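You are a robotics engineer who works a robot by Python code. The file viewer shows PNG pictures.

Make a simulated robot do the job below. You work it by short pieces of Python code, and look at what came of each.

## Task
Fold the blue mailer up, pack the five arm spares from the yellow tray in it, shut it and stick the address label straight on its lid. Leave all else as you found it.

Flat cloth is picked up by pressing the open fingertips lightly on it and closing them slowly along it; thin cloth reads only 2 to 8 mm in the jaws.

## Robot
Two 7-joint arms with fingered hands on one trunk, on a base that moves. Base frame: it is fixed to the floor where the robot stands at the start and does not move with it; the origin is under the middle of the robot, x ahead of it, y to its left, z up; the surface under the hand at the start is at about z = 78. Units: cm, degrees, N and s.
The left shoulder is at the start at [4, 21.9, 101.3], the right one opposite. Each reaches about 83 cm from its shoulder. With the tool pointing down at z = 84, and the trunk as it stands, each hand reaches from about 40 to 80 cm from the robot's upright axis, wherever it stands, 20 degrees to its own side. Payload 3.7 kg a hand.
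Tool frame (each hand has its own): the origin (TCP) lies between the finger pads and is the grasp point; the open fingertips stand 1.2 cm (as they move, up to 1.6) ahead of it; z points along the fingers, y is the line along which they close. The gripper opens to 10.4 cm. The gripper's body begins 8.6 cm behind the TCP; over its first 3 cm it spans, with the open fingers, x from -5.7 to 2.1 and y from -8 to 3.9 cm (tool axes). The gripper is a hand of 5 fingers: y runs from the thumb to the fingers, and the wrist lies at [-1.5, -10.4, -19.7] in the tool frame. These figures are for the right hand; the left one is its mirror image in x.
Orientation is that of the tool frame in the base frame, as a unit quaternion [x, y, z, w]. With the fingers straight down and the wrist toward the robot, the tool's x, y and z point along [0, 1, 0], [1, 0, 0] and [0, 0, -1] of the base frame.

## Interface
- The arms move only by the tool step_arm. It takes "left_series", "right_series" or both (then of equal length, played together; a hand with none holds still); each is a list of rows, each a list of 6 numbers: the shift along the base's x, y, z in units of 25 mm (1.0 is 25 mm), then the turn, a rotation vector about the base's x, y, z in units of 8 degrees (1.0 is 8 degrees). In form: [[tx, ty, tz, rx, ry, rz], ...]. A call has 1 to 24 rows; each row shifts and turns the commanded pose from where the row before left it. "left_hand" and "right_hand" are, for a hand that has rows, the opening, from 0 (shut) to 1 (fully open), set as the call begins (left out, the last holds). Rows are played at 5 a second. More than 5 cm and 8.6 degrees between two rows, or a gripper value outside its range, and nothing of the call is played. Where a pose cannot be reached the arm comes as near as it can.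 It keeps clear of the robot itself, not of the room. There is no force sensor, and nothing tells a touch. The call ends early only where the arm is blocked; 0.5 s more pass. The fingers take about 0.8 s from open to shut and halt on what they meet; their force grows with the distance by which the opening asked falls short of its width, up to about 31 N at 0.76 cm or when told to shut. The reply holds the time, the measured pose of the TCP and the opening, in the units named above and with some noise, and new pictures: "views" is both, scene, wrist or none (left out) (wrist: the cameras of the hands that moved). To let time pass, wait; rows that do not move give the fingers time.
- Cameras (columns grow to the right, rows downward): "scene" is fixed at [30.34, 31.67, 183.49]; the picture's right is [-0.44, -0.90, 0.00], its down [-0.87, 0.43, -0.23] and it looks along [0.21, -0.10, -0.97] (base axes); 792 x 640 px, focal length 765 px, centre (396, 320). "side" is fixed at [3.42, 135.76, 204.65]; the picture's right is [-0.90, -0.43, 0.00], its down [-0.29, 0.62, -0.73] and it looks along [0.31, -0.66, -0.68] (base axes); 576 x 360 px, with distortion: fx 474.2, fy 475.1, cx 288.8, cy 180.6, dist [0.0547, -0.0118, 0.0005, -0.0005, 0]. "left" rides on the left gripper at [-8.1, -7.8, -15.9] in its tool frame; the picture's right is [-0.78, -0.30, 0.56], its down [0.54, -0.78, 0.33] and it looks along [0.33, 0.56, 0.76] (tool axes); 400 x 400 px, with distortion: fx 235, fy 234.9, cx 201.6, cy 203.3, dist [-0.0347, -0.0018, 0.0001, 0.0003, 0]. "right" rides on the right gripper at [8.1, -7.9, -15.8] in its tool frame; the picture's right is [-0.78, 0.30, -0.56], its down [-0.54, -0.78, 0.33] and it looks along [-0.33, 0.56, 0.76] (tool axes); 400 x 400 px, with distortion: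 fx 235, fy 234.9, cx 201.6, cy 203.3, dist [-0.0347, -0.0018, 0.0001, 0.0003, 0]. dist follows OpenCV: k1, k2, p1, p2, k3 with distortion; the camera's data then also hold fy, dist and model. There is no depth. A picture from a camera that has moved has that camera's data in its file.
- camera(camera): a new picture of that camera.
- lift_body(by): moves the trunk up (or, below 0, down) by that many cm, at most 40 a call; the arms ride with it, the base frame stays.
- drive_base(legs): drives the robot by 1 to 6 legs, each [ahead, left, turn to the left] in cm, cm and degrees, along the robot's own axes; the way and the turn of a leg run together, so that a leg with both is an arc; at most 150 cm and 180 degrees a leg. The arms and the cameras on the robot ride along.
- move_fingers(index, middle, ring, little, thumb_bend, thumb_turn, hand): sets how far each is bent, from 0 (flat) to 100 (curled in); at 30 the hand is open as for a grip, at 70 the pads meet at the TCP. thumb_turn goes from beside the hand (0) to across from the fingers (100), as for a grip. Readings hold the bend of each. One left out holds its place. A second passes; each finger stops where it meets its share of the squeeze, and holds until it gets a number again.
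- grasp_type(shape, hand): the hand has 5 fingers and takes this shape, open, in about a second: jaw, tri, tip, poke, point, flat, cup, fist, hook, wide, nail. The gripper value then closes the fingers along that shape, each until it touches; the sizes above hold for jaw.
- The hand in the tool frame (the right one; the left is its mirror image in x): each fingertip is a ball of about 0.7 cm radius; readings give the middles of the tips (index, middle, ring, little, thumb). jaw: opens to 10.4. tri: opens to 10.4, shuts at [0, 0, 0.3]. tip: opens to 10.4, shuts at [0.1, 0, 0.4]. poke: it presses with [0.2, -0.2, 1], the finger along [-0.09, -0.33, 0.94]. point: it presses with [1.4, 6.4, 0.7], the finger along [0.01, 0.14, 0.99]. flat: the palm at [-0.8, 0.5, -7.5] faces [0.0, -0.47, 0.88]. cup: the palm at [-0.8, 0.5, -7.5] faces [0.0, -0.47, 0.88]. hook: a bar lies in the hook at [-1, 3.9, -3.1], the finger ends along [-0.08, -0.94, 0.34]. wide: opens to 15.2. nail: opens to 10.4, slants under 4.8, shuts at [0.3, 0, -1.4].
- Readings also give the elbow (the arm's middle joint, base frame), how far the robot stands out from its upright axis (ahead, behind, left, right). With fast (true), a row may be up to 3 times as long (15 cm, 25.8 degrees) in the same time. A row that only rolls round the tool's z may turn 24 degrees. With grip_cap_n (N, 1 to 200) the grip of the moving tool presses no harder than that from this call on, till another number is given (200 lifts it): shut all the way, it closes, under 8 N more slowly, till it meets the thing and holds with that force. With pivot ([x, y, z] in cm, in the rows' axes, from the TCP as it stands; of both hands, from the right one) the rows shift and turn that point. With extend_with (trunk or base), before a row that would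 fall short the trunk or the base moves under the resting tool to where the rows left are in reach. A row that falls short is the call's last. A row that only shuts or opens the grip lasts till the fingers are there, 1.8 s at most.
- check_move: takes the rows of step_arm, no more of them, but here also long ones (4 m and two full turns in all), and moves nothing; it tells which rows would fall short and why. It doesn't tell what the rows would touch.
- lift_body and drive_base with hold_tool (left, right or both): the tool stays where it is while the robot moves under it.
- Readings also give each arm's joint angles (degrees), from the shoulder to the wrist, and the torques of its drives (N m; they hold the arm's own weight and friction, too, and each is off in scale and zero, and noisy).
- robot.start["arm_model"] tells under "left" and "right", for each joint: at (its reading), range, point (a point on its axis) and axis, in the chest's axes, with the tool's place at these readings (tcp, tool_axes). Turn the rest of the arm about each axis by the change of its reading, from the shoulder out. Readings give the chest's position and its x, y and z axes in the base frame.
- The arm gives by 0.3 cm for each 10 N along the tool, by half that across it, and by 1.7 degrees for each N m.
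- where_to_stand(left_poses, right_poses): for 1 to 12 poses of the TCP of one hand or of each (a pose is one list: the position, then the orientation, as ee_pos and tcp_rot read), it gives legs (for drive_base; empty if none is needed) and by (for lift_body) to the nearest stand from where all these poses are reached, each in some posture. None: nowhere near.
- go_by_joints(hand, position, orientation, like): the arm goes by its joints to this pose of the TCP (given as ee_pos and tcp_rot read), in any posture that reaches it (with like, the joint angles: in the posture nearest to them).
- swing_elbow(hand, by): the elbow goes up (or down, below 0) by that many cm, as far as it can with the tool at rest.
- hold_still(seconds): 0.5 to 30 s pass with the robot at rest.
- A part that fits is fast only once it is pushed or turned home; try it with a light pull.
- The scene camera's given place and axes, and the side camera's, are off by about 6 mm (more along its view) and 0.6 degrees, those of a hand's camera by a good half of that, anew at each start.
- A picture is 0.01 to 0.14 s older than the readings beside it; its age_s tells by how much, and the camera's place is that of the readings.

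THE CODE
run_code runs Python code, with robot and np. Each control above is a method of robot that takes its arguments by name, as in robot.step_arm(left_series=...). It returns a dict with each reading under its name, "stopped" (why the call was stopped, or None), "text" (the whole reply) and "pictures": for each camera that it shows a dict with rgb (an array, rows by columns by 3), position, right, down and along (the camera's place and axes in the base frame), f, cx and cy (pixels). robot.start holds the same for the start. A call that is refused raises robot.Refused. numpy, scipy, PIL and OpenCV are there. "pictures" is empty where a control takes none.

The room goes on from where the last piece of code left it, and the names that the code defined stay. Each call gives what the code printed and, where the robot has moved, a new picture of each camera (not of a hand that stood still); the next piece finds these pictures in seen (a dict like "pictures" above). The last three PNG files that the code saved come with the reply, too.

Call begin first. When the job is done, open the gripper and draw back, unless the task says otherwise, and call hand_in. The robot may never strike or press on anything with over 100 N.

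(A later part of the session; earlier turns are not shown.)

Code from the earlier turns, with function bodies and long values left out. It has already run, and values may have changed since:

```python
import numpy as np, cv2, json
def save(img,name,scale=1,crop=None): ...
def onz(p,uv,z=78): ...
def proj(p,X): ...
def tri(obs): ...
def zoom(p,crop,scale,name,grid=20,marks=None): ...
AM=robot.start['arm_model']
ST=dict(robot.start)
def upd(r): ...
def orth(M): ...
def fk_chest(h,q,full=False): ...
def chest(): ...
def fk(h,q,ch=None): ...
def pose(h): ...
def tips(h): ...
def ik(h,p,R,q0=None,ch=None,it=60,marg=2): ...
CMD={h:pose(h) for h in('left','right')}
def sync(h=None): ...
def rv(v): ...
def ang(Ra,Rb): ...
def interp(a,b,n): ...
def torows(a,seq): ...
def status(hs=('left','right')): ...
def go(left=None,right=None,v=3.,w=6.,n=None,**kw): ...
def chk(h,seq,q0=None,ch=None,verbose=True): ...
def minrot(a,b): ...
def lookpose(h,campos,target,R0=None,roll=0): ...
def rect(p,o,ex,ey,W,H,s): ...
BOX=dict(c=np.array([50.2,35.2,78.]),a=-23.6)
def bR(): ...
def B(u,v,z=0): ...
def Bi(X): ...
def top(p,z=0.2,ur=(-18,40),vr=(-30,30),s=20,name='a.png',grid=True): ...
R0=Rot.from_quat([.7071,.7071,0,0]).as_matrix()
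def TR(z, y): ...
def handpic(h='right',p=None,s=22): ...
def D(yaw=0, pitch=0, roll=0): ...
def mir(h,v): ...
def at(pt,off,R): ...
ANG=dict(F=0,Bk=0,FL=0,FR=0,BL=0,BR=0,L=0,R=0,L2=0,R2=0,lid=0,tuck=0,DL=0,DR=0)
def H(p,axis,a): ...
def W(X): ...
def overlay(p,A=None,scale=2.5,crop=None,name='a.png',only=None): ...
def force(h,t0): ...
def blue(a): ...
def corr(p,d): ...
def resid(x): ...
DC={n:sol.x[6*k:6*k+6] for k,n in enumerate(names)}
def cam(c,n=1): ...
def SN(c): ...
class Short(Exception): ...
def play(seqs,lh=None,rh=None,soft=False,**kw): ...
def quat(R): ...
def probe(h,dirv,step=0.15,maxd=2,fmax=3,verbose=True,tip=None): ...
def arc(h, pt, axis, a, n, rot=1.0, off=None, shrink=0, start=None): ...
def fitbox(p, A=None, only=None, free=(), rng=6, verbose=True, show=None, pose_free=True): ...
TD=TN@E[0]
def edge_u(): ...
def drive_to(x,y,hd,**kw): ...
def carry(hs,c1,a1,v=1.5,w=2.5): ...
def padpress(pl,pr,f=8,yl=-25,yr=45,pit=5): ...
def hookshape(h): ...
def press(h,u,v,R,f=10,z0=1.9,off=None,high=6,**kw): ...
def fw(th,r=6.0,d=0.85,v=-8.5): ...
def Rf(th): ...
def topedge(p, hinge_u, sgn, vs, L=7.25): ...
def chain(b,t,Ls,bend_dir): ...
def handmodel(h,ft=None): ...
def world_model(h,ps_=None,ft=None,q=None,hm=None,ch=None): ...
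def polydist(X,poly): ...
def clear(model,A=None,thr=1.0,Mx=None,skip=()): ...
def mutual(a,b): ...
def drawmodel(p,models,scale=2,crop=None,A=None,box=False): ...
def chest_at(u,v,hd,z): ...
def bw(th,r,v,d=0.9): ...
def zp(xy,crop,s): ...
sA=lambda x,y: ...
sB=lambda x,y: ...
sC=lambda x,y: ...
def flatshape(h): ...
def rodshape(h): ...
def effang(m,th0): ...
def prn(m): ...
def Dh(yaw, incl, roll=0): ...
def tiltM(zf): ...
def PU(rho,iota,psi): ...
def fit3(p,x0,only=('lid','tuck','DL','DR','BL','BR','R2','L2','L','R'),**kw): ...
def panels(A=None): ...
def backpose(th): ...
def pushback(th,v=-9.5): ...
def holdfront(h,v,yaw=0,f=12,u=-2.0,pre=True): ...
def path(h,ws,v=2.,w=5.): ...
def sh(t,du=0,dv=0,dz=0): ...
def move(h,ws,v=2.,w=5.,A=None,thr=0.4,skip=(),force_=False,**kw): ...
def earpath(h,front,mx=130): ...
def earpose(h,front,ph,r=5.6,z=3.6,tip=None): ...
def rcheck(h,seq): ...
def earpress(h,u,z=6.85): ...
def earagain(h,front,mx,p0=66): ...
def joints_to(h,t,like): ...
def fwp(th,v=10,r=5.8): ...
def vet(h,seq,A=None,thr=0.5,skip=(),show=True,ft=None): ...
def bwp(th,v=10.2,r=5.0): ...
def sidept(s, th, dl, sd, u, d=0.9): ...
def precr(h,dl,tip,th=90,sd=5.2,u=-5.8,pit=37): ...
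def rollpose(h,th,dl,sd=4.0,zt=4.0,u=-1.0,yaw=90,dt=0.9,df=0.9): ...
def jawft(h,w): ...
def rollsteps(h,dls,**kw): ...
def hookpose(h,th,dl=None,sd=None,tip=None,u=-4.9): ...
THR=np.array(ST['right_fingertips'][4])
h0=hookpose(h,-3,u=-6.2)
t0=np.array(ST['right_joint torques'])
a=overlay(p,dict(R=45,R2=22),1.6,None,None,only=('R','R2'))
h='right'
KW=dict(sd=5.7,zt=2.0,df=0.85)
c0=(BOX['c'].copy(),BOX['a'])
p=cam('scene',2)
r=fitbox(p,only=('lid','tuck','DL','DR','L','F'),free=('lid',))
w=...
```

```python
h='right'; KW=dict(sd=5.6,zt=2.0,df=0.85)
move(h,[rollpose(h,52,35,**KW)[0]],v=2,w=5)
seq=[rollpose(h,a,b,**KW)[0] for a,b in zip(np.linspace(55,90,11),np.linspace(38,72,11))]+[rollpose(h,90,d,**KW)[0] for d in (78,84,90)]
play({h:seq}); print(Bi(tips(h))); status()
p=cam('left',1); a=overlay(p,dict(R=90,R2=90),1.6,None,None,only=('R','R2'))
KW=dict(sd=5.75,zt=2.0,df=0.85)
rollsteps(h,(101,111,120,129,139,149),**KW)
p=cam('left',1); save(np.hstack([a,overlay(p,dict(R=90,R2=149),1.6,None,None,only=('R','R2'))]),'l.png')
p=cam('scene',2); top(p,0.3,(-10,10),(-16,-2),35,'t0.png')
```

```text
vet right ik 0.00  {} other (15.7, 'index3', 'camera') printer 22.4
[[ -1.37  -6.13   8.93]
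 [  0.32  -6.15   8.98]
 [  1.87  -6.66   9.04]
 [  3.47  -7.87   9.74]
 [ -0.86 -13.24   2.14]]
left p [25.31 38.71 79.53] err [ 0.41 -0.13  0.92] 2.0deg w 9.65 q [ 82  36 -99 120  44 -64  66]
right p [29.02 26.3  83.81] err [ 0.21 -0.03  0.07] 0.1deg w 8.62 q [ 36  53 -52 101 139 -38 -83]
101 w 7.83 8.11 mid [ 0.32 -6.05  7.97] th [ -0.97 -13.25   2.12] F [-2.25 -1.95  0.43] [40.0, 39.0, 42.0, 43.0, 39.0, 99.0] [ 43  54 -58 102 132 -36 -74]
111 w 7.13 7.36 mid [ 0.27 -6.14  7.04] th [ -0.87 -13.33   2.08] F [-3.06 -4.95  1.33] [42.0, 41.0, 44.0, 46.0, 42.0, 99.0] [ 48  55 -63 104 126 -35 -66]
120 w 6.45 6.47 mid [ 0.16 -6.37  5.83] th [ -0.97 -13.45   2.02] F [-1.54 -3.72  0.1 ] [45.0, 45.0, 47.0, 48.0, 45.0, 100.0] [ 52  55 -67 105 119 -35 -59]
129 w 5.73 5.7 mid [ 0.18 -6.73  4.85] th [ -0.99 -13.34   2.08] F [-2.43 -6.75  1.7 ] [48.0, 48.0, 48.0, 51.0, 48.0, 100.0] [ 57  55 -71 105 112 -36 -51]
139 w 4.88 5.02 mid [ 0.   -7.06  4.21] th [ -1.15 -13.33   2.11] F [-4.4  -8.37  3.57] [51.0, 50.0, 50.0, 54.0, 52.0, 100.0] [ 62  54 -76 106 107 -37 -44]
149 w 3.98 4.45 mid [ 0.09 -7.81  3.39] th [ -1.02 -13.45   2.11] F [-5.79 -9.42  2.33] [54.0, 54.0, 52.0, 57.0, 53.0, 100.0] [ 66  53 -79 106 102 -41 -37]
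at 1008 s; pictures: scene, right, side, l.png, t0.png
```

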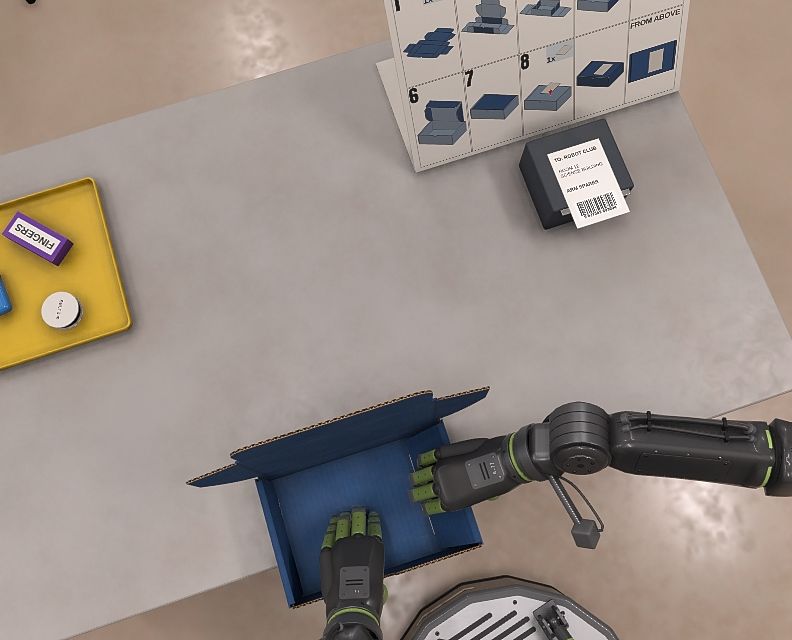

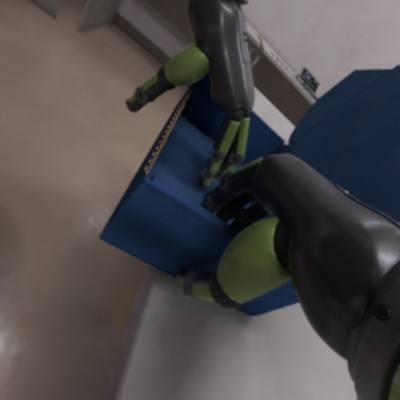

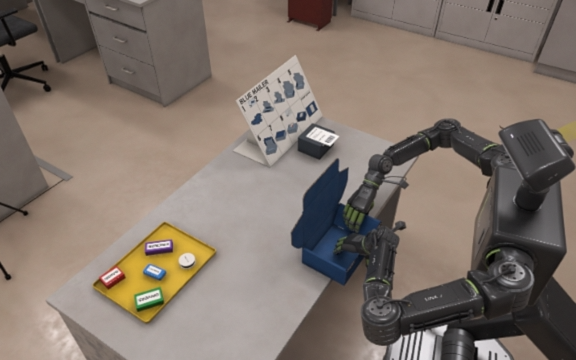

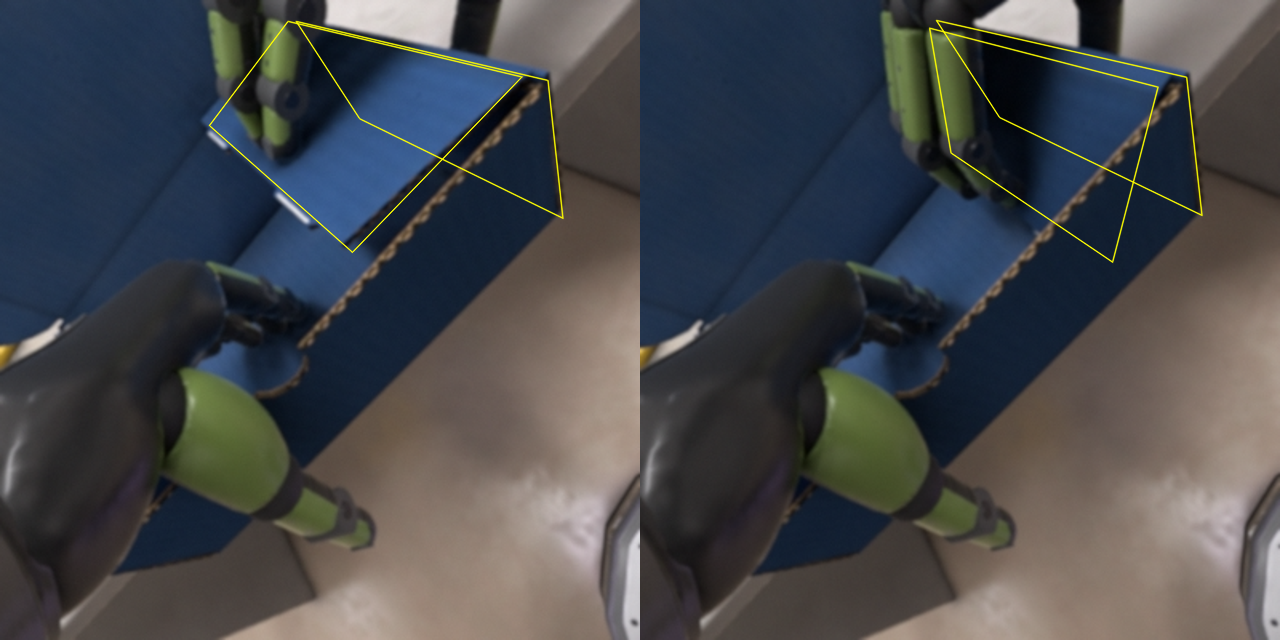

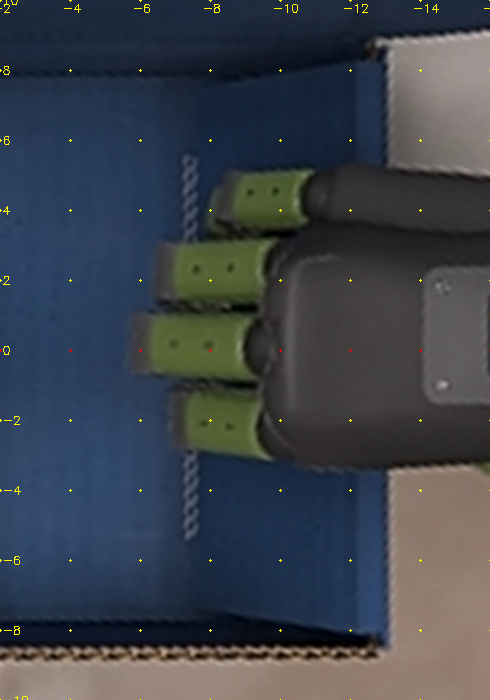

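```python
h='right'; rollsteps(h,(158,165,172),**KW)
go(right=sh(rollpose(h,90,178,**KW)[0],0,0,0.3),rh=0,n=3); print(ST['right_grip_width'],Bi(tips(h)),ST['right_bend']); status()
p=cam('scene',2); a=top(p,0.3,(-10,10),(-16,-2),35,None)
ok=ST['right_grip_width']<1.3
if ok:
    go(right=(None,None),rh=0.35,n=3); ANG.update(R=90,R2=180,FR=90,BR=90)
    p=cam('scene',2); a=np.hstack([a,top(p,0.3,(-10,10),(-16,-2),35,None)])
save(a,'t.png')
```

```text
158 w 3.15 2.57 mid [ 0.07 -9.18  2.51] th [ -0.93 -12.77   2.06] F [ 0.37 -4.73 -2.42] [62.0, 61.0, 61.0, 62.0, 60.0, 100.0] [ 69  52 -81 106  98 -44 -32]
165 w 2.48 2.5 mid [ 0.25 -9.4   2.6 ] th [ -0.98 -12.95   2.27] F [ 0.23 -0.56  0.47] [63.0, 62.0, 62.0, 63.0, 60.0, 100.0] [ 71  50 -82 106  94 -47 -28]
172 w 1.80 2.1 mid [ 0.21 -9.37  2.42] th [ -0.96 -12.97   2.42] F [-2.68  1.61  3.59] [63.0, 63.0, 63.0, 65.0, 61.0, 100.0] [ 73  48 -83 105  93 -51 -25]
1.55 [[ -1.68 -10.5    2.24]
 [  0.13 -10.53   2.34]
 [  1.63 -10.42   2.67]
 [  3.23 -10.31   3.61]
 [ -1.01 -12.93   2.31]] [69.0, 68.0, 67.0, 66.0, 64.0, 100.0]
left p [25.29 38.75 79.47] err [ 0.39 -0.09  0.86] 2.1deg w 9.65 q [ 82  36 -99 120  44 -64  67]
right p [28.53 24.57 80.5 ] err [-0.    0.11 -0.12] 0.3deg w 1.55 q [ 75  47 -84 105  91 -54 -22]
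at 1015 s; pictures: scene, right, side, t.png
```

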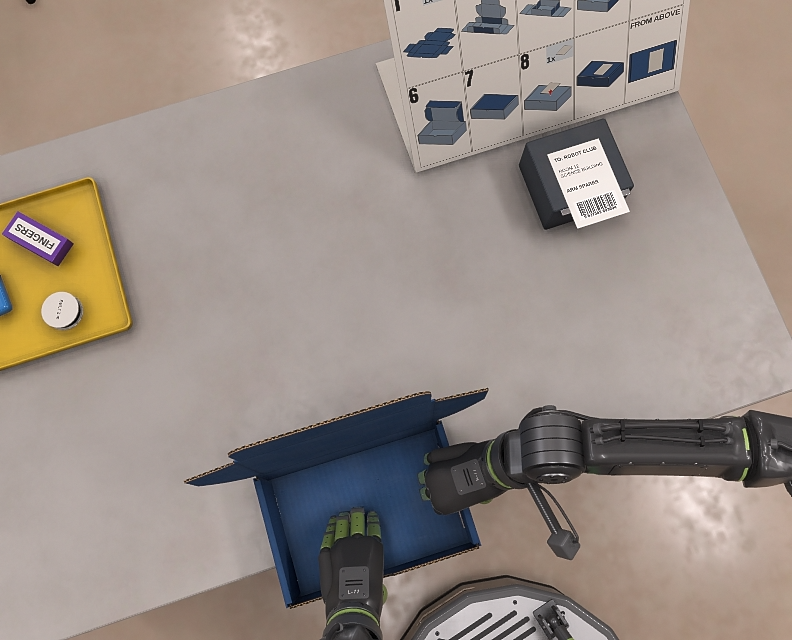

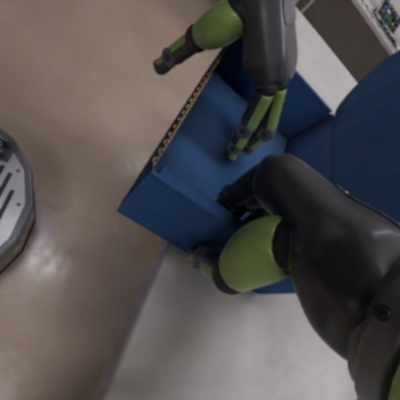

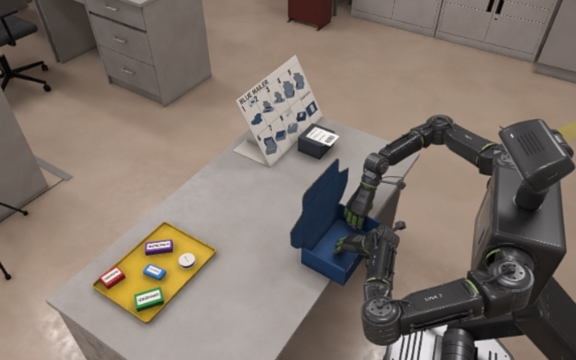

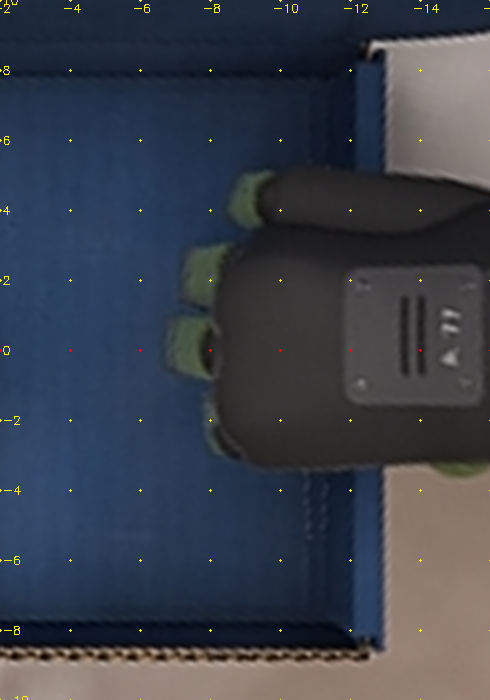

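```python
h='right'; upd(robot.hold_still(seconds=0.8)); print(ST['right_grip_width'],Bi(tips(h)))
p=cam('scene',2); a=top(p,0.3,(-10,10),(-16,-2),35,None)
if ST['right_grip_width']<1.3:
    go(right=(None,None),rh=0.35,n=3); ANG.update(R=90,R2=180,FR=90,BR=90)
    move(h,[sh(CMD[h],0,0,7),sh(CMD[h],-1,-7,9)],thr=0.1,force_=True)
    p=cam('scene',2); a=np.hstack([a,top(p,0.3,(-10,10),(-16,-2),35,None)])
save(a,'t.png'); p=cam('left',2); zoom(p,(130,0,390,220),3.5,'l.png')
```

```text
0.98 [[ -1.47 -11.     2.24]
 [ -0.07 -11.07   2.29]
 [  1.42 -10.91   2.62]
 [  2.94 -10.93   3.5 ]
 [ -1.15 -12.99   2.42]]
vet right ik 0.00  {} other (5.5, 'middle1', 'index1') printer 29.5
at 1026 s; pictures: scene, right, side, t.png, l.png
```

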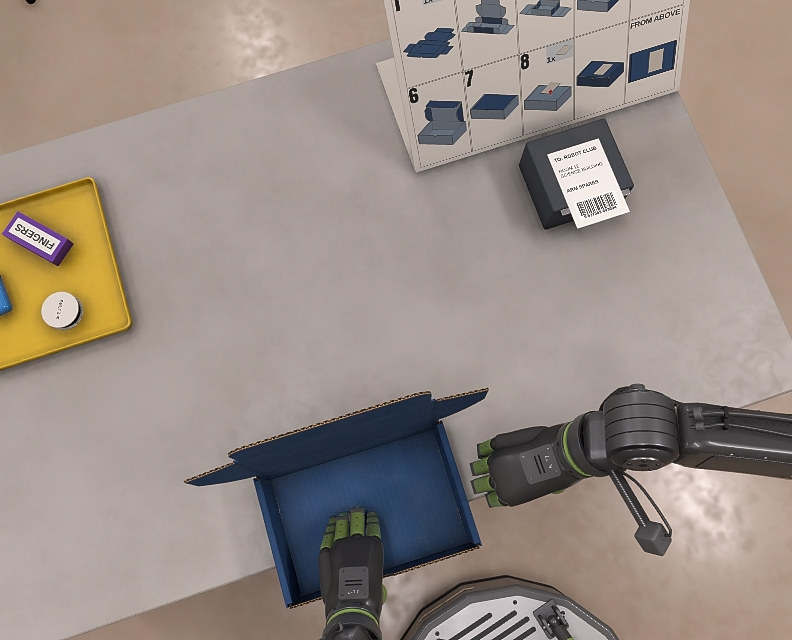

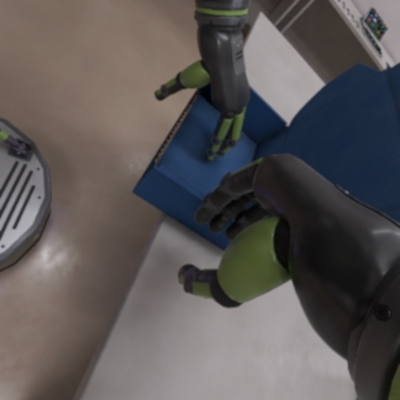

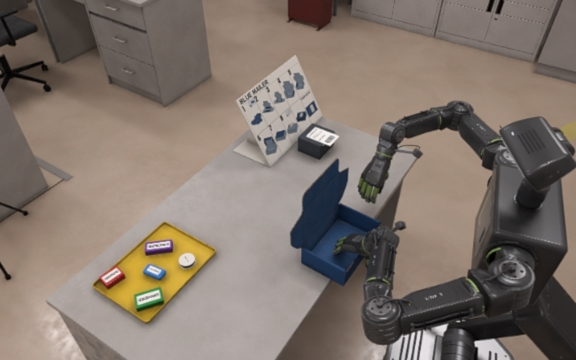

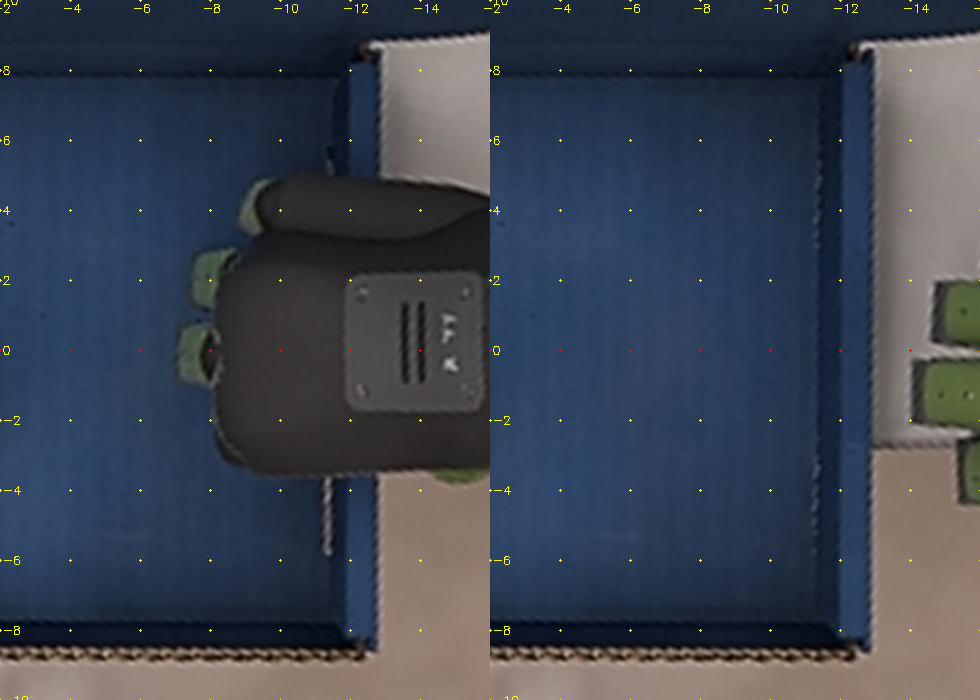

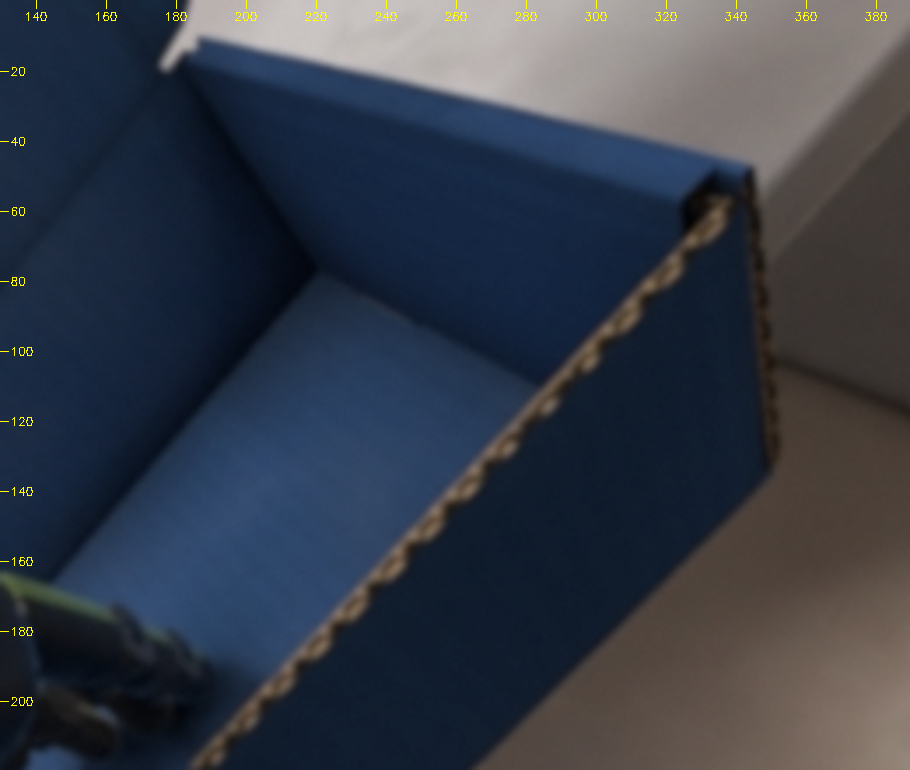

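```python
move('right',[sh(CMD['right'],-2,-6,5)],thr=0.3)
h='left'; go(left=sh(CMD[h],0,0,2),n=3)
p=cam('scene',2); r=fitbox(p,only=('lid','tuck','DL','DR','L','R','F'),free=('lid',)); ANG.update(r)
# cage the front wall low, right of the notch centre
R=D(0,0); tgt=(B(-8.1,-0.6,3.0),R)
move(h,[(B(-7.5,-0.6,3.0),R)],v=1.5,w=4,thr=0.2)
go(left=tgt,lh=0.5,n=2); go(left=(None,None),lh=0.16,n=3); print(Bi(tips(h)),ST['left_grip_width'])
c1=B(15,0,0); seq=interp(CMD[h],sh(CMD[h],15,0,0),15); print(chk(h,seq)); vet(h,[seq[-1]],None,0.3)
```

```text
vet right ik 0.00  {} other (14.4, 'middle1', 'palm') printer 31.2
BOX [31.35 36.3  78.  ] -9.03 n 132 med 0.43 {'lid': -3.0}
vet left ik 0.00  {} other (13.4, 'camera', 'index1') printer 45.1
[[-6.47 -1.33  2.55]
 [-6.43  0.46  2.62]
 [-6.38  2.15  2.93]
 [-6.21  3.62  4.2 ]
 [-9.66 -0.64  2.68]] 1.68
left max err 0.02 q [ 82.  18. -94.  90.  49. -66.  66.]
(array([ 82.43,  18.34, -93.81,  89.73,  49.18, -65.59,  66.3 ]), np.float64(0.017386359416904962))
vet left ik 0.00  {'lid:palm': -1.6, 'lid:little1': -0.8, 'Bk:middle3': -0.4, 'Bk:index3': -0.4, 'Bk:ring3': -0.3, 'Bk:little3': -0.2, 'lid:ring1': -0.1} other (8.0, 'camera', 'middle1') printer 38.3
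at 1038 s; pictures: scene, right, left, side
```

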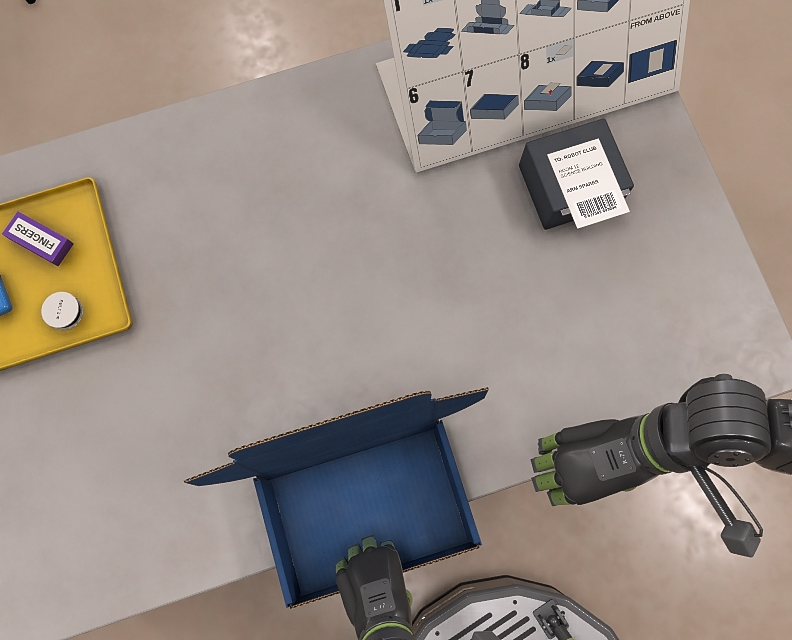

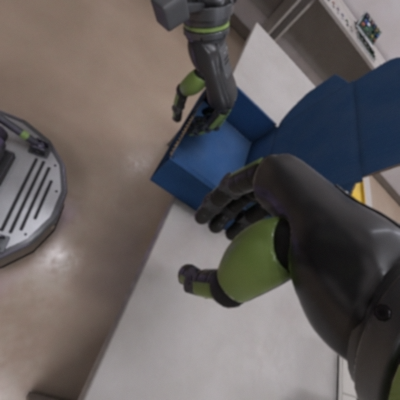

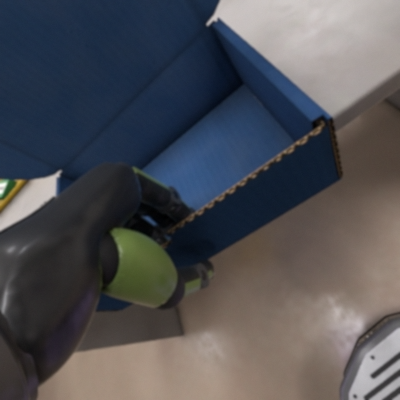

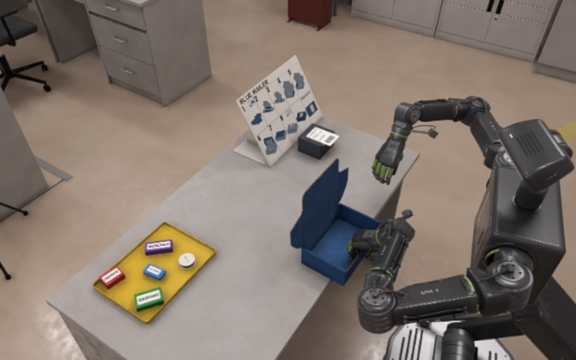

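```python
h='left'; go(left=sh(CMD[h],7,0,0),v=1.0); BOX['c']=B(6.2,0,0)
p=cam('scene',1); a=overlay(p,None,1.6,(140,280,560,600),None)
go(left=sh(CMD[h],8,0,0),v=1.0); BOX['c']=B(8,0,0)
p=cam('scene',1); save(np.hstack([a,overlay(p,None,1.6,(140,280,560,600),None)]),'s.png'); print(Bi(tips(h)))
```

```text
[[-5.55 -1.4   2.57]
 [-5.5   0.39  2.63]
 [-5.44  2.08  2.95]
 [-5.27  3.54  4.21]
 [-8.83 -0.75  2.7 ]]
at 1042 s; pictures: scene, left, side, s.png
```

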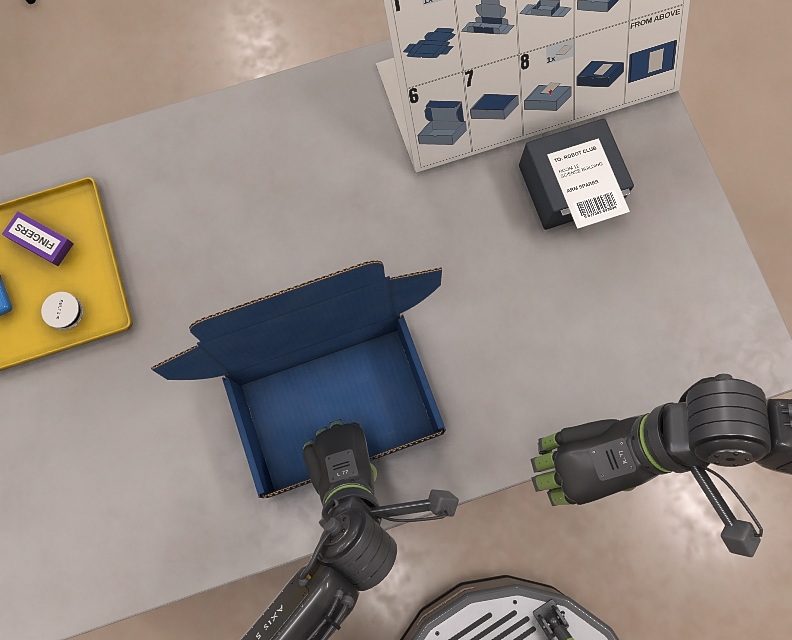

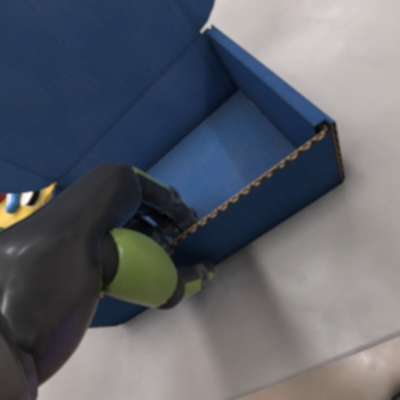

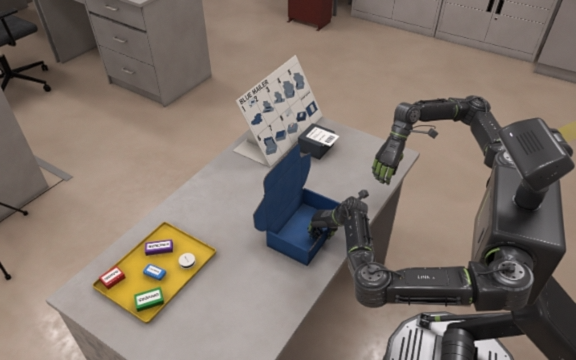

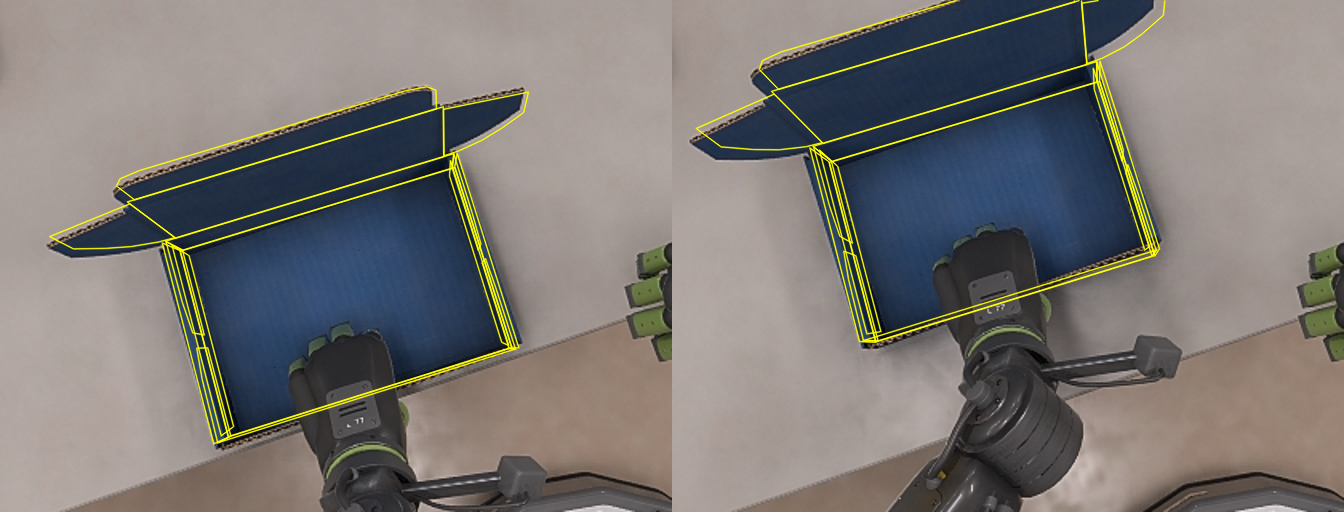

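```python
h='left'; go(left=sh(CMD[h],-0.8,0,0),lh=0.5,n=2)
BOX['a']+=2.3; p=cam('scene',2); r=fitbox(p,only=('lid','tuck','DL','DR','L','R','F'),free=('lid',)); ANG.update(r)
move(h,[sh(CMD[h],0,0,8),sh(CMD[h],-8,6,13)],thr=0.2)
p=cam('scene',3); r=fitbox(p,only=('lid','tuck','DL','DR','L','R','F'),free=('lid',)); ANG.update(r); print(edge_u())
overlay(p,None,2,(0,150,480,540),'s.png')
ps=cam('side',4); zoom(ps,(70,205,240,340),6,'side.png')
```

```text
BOX [45.47 34.3  78.  ] -6.42 n 143 med 0.46 {'lid': -2.3}
vet left ik 0.00  {} other (8.1, 'camera', 'middle1') printer 38.1
BOX [45.48 34.3  78.  ] -6.41 n 145 med 0.44 {'lid': -2.3}
-17.196414545470407
at 1046 s; pictures: scene, left, side, s.png, side.png
```

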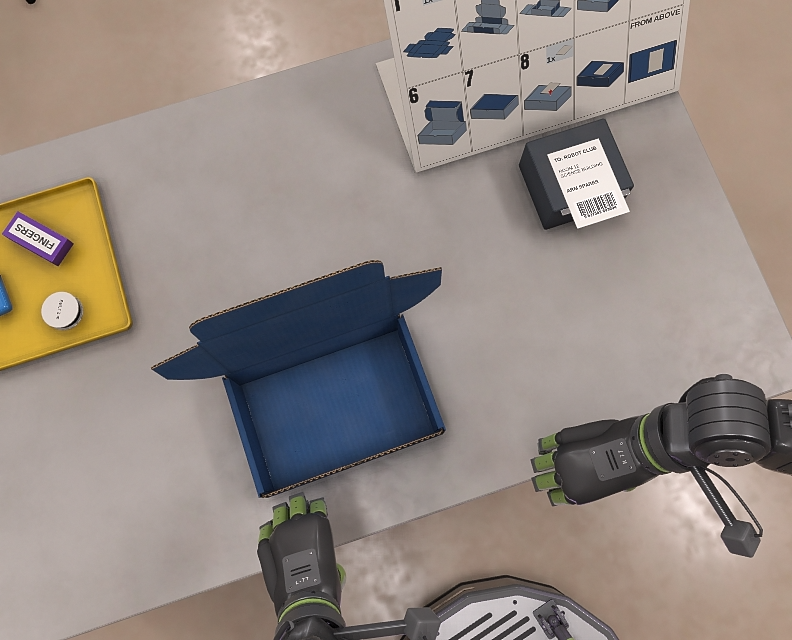

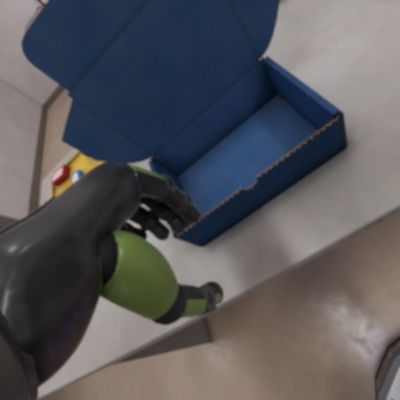

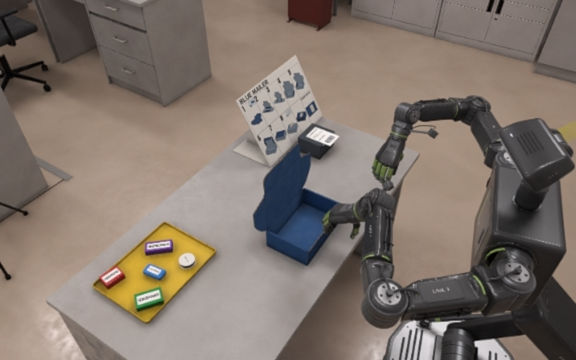

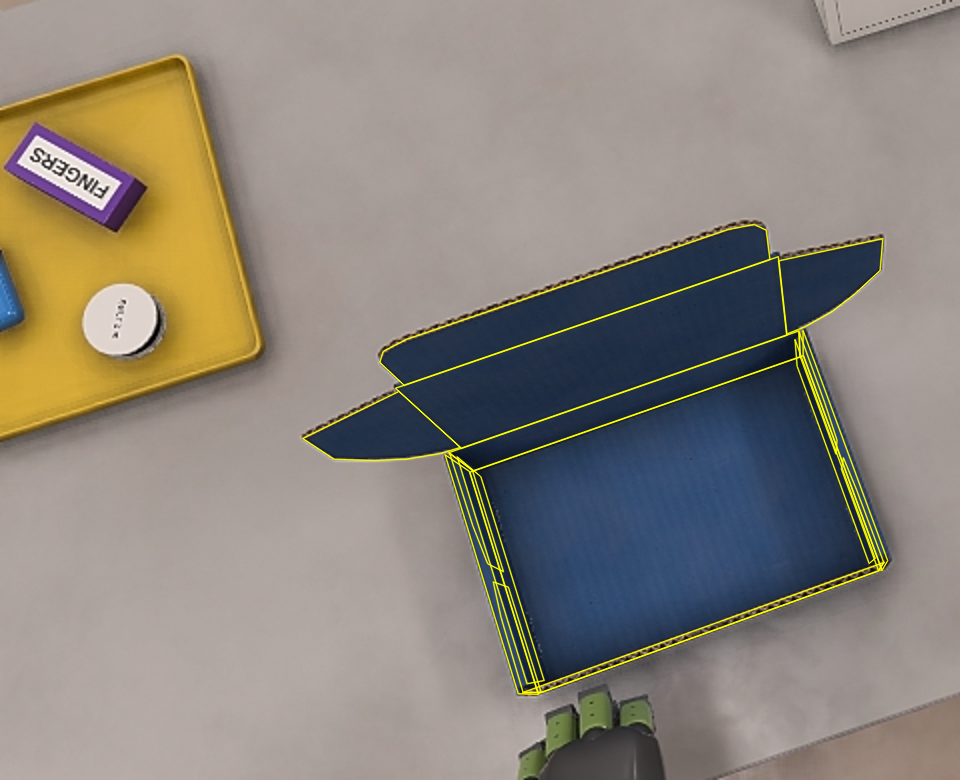

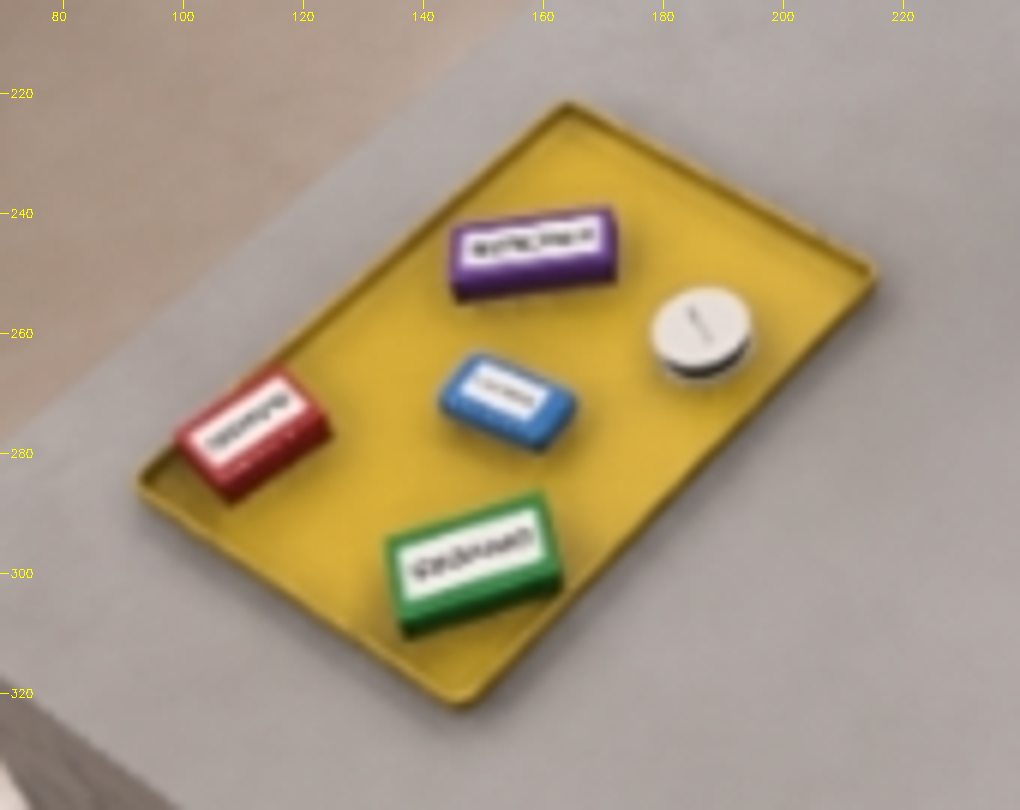

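```python
print(DC)
zoom(p,(0,170,140,380),5,'s.png')
TR_=rv([0,0,-7.64])
def Ti(X): X=np.array(X,float); return (X@TR_)-[TD,0,78]
def Tw(u,v,z=0): return TR_@np.array([u+TD,v,z+78.])
X,e=tri([(p,(60.3,309.5)),(ps,(186.3,259.3))]); print('tin',X,e,Ti(X))
X,e=tri([(p,(36,237)),(ps,(158,245))]); print('purple',X,e,Ti(X))
X,e=tri([(p,(130.5,328)),(ps,(215.5,250))]); print('tray NR',X,e,Ti(X))
X,e=tri([(p,(92.5,178.5)),(ps,(164,221.5))]); print('tray FR',X,e,Ti(X))
print('tray',Ti(onz(ps,[(92,285),(146,322)],79.5)))
for n,c in dict(red=[(98.5,277),(115.5,264.5),(123.5,272.5),(106.5,285)],green=[(133.3,294),(159.3,286),(163,298.5),(136.5,307)],blue=[(143,270.5),(149,263),(165.5,270),(159,278)],purple=[(144.3,241.8),(171.3,238.8),(172.3,247.5),(145,250.5)]).items():
    X=Ti(onz(ps,c,81.5)); print(n,X.mean(0),np.linalg.norm(X-np.roll(X,1,0),axis=1),np.degrees(np.arctan2(*(X[1]-X[0])[[1,0]])))
print('table',Ti(onz(ps,[(47,301),(111,359),(418,153)],78)))
print('robot',Ti(np.r_[ST['robot x, y, heading'][:2],78]),'box',Ti(BOX['c']),ST['trunk travel left (down, up)'],ST['chest position'])
```

```text
{'left': array([ 0.5 , -0.06,  0.27, -0.36, -0.59, -0.15]), 'right': array([-0.19,  0.25, -0.03, -0.02, -0.41, -0.16]), 'side': array([-0.1 ,  0.01, -0.51,  0.  , -0.03,  0.05]), 'scene': array([ 0.03, -0.32,  0.17,  0.08,  0.46,  0.03])}
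tin [75.02 63.12 79.79] [np.float64(0.6351256952273209), np.float64(0.26463673813619787)] [42.64 72.54  1.79]
purple [86.58 62.44 80.22] [np.float64(1.622669678763887), np.float64(0.6621008113453994)] [54.19 73.4   2.22]
tray NR [68.57 55.41 79.22] [np.float64(1.7620996470596164), np.float64(0.7247002382591873)] [37.27 64.03  1.22]
tray FR [92.02 52.18 79.1 ] [np.float64(1.1439069641747517), np.float64(0.45217768440931777)] [60.95 63.95  1.1 ]
tray [[60.71 95.59  1.5 ]
 [37.31 95.75  1.5 ]]
red [57.25 90.5   3.5 ] [4.43 6.15 4.55 6.06] -96.60827401189795
green [41.85 89.93  3.5 ] [4.9  7.73 4.86 7.73] -125.81613917722808
blue [47.21 82.12  3.5 ] [6.29 3.16 6.4  3.34] -80.03795633118655
purple [53.55 73.86  3.5 ] [3.82 8.81 3.86 8.76] -138.72168976657704
table [[ 68.66 106.22  -0.  ]
 [ 38.01 108.51   0.  ]
 [  0.28 -22.8    0.  ]]
robot [-43.97  27.79   0.  ] box [17.2  40.04  0.  ] [-32.0, 15.2] [-16.68, 30.22, 108.46]
at 1046 s; pictures: s.png
```

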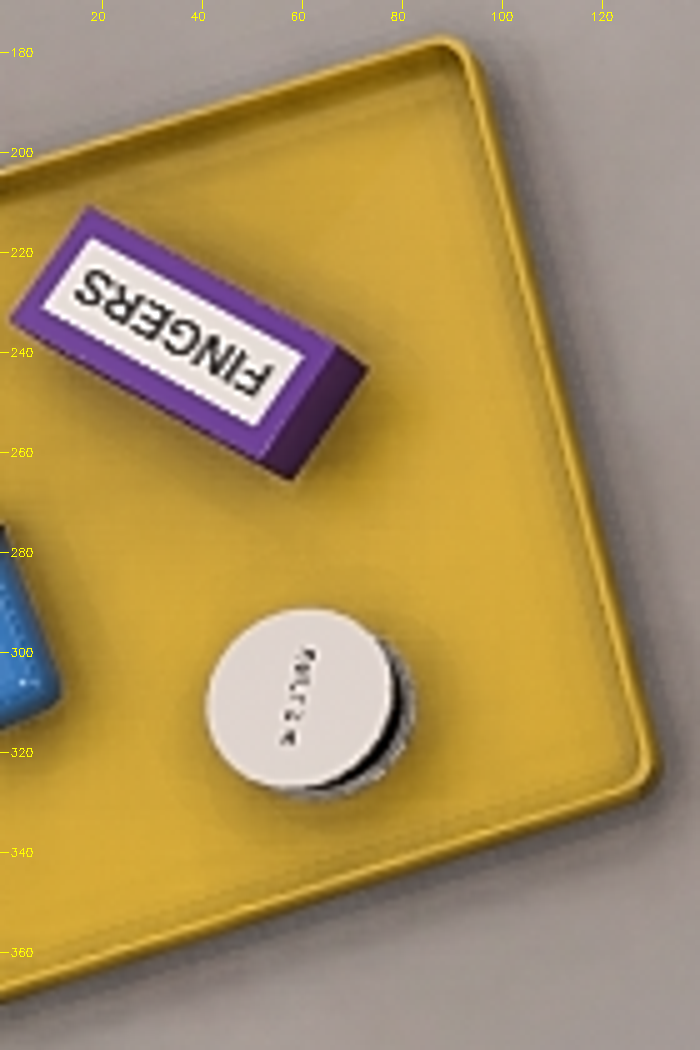

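```python
print(AM['left']['range'])
def DT(yaw=0,pitch=0,roll=0): return TR_@rv([0,0,yaw])@rv([0,-pitch,0])@rv([roll,0,0])@R0
items=dict(tin=(42.6,72.5,-10),purple=(54.2,73.4,-49),blue=(47.5,81.5,10),green=(42,89.5,-36),red=(57.5,90,-7))
def reach(h,t,ch,likes=([75,50,-75,125,45,-80,55],[70,20,-80,50,60,-60,50],[80,40,-86,90,96,-58,-26])):
    return min((ik(h,*t,l,ch,it=120) for l in likes),key=lambda r:r[1])
for su,sv,hd,cz in ((-26,66,-30,104),(-26,66,-45,104),(-26,72,-40,104),(-26,72,-40,110)):
    c=Tw(su,sv,0); c[2]=cz; ch=(c,rv([0,0,hd-7.64])); out=[]
    for n,(u,v,y) in items.items():
        q,e=reach('left',(Tw(u,v,2),DT(y,3)),ch); out.append('%s %.1f el%d'%(n,e,q[3]))
    for u,v in ((3,-5),(-3,5)):
        q,e=reach('left',(B(u,v,2),D(-90,0)),ch); out.append('box %.1f %s'%(e,q.round()))
    print(su,sv,hd,cz,out)
```

```text
[[-66.0, 170.0], [-23.0, 147.0], [-147.0, 147.0], [2.0, 144.0], [-164.0, 164.0], [-115.0, 115.0], [-172.0, 172.0]]
-26 66 -30 104 ['tin 0.0 el94', 'purple 0.0 el31', 'blue 0.0 el84', 'green 0.0 el84', 'red 0.0 el36', 'box 0.0 [ 78.  18. -80.  77.  79. -57.  -2.]', 'box 0.0 [ 75.  35. -80. 109.  70. -59.  15.]']
-26 66 -45 104 ['tin 0.0 el106', 'purple 0.0 el54', 'blue 0.0 el95', 'green 0.0 el90', 'red 0.0 el53', 'box 0.0 [ 77.  41. -79.  94.  74. -56.  10.]', 'box 0.0 [ 75.  57. -81. 122.  66. -57.  25.]']
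-26 72 -40 104 ['tin 0.0 el100', 'purple 0.0 el49', 'blue 0.0 el91', 'green 0.0 el94', 'red 0.0 el55', 'box 0.0 [ 84.  22. -89.  74.  83. -51.   4.]', 'box 0.0 [ 77.  39. -82. 107.  67. -58.  22.]']
-26 72 -40 110 ['tin 0.0 el97', 'purple 0.0 el44', 'blue 0.0 el88', 'green 0.0 el91', 'red 0.0 el50', 'box 0.0 [ 78.  21. -90.  71.  80. -45.   2.]', 'box 0.0 [ 70.  38. -83. 104.  61. -53.  21.]']
at 1046 s; pictures: none, as the robot has not moved
```

```python
def rob(x,y,z):
    x0,y0,h0=ST['robot x, y, heading']; return np.array([x0,y0,0])+rv([0,0,h0])@np.array([x,y,z],float)
def DR(yaw=0,pitch=0,roll=0): return rv([0,0,ST['robot x, y, heading'][2]+yaw])@rv([0,-pitch,0])@rv([roll,0,0])@R0
def dvet(wps,thr=2.5):
    s0=np.array(ST['robot x, y, heading'],float); ms=[world_model(h,q=ST[h+'_joint angles']) for h in('left','right')]; a=s0; worst={}; pp=99
    for b in wps:
        b=np.array(b,float)
        for f in np.linspace(0,1,12):
            s=a+(b-a)*f
            for hn,(X,r,tag) in zip('LR',ms):
                Y=(X-[s0[0],s0[1],0])@rv([0,0,s[2]-s0[2]]).T+[s[0],s[1],0]
                for k,v in clear((Y,r,tag),None,thr).items(): worst[hn+k]=min(worst.get(hn+k,9),v)
                pp=min(pp,prn((Y,r,tag)))
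        a=b
    print('drive',worst,'printer',pp); return not worst and pp>3
def drive_path(wps,**kw):
    if not dvet(wps): raise Short('drive not clear')
    for w in wps: drive_to(*w,**kw)
move('right',[(rob(38,-30,99),DR(25,8))],v=2.5,w=6,rh=0.6)
move('left',[(rob(44,28,99),DR(0,5))],v=2.5,w=6)
x0,y0,h0=ST['robot x, y, heading']; HD=-47.6
wps=[(x0,y0,-20),(*Tw(-42,69)[:2],-20),(*Tw(-42,69)[:2],HD),(*Tw(-27,69)[:2],HD)]
dvet(wps)
```

```text
vet right ik 0.00  {} other (18.3, 'palm', 'camera') printer 28.2
vet left ik 0.00  {} other (27.0, 'camera', 'camera') printer 50.6
drive {'LDL:index3': 1.1, 'LDL:index2': 2.0, 'LDL:middle3': 2.3} printer 27.7
at 1051 s; pictures: scene, right, left, side
```

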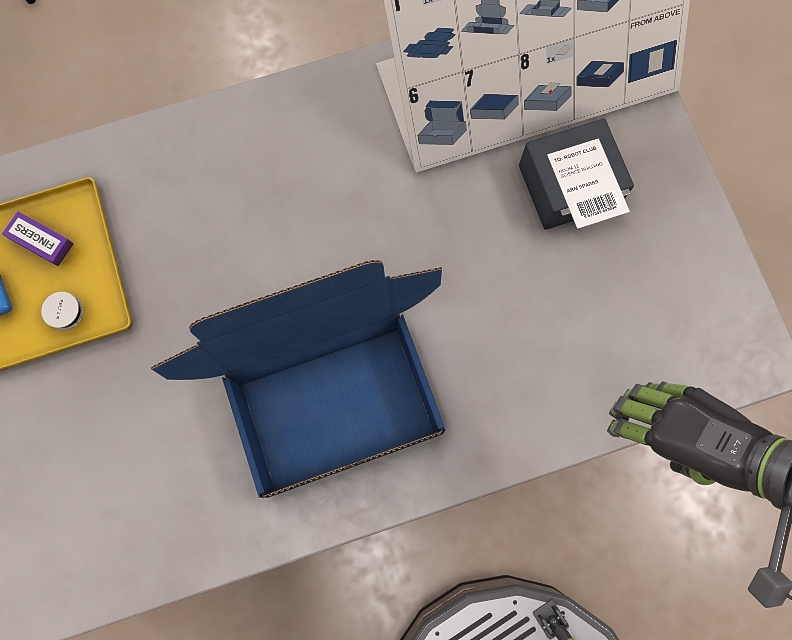

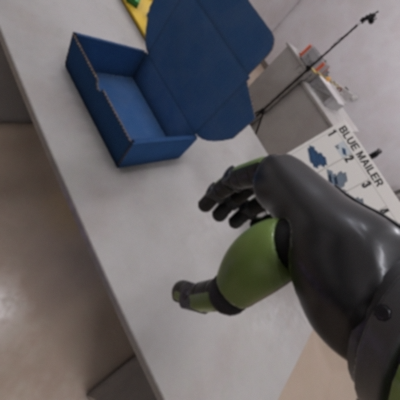

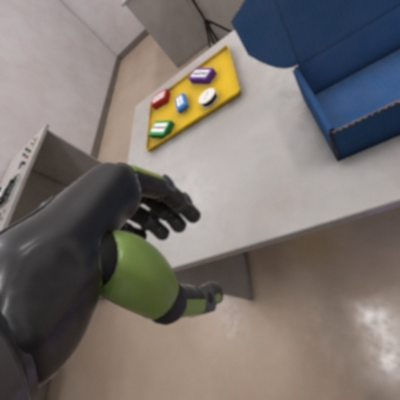

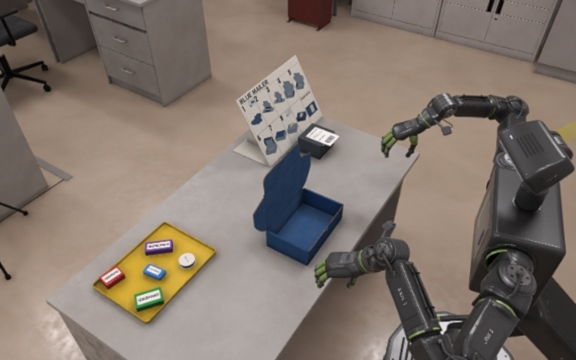

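```python
drive_path(wps[:3])
move('left',[(Tw(8,80,21),DT(-15,5))],v=2.5,w=6)
drive_path(wps[3:]); status(); print(ST['stands out'],Ti(pose('left')[0]))
```

```text
drive {} printer 27.7
stand [-16.66, 30.48, -20.0] None
stand [-10.22, 69.82, -19.8] None
stand [-9.22, 71.14, -46.6] None
vet left ik 0.00  {} other (43.2, 'camera', 'camera') printer 62.9
drive {} printer 46.7
stand [5.53, 68.29, -48.0] None
left p [56.58 71.68 99.05] err [0. 0. 0.] 0.0deg w 5.14 q [102 103 -74 142  74 -90  60]
right p [ 9.35 20.45 99.01] err [0. 0. 0.] 0.0deg w 6.05 q [ 87  93 -66 132  92 -62  18]
[44.8, 39.1, 60.2, 60.3] [23.23 78.57 21.05]
at 1062 s; pictures: scene, right, left, side
```

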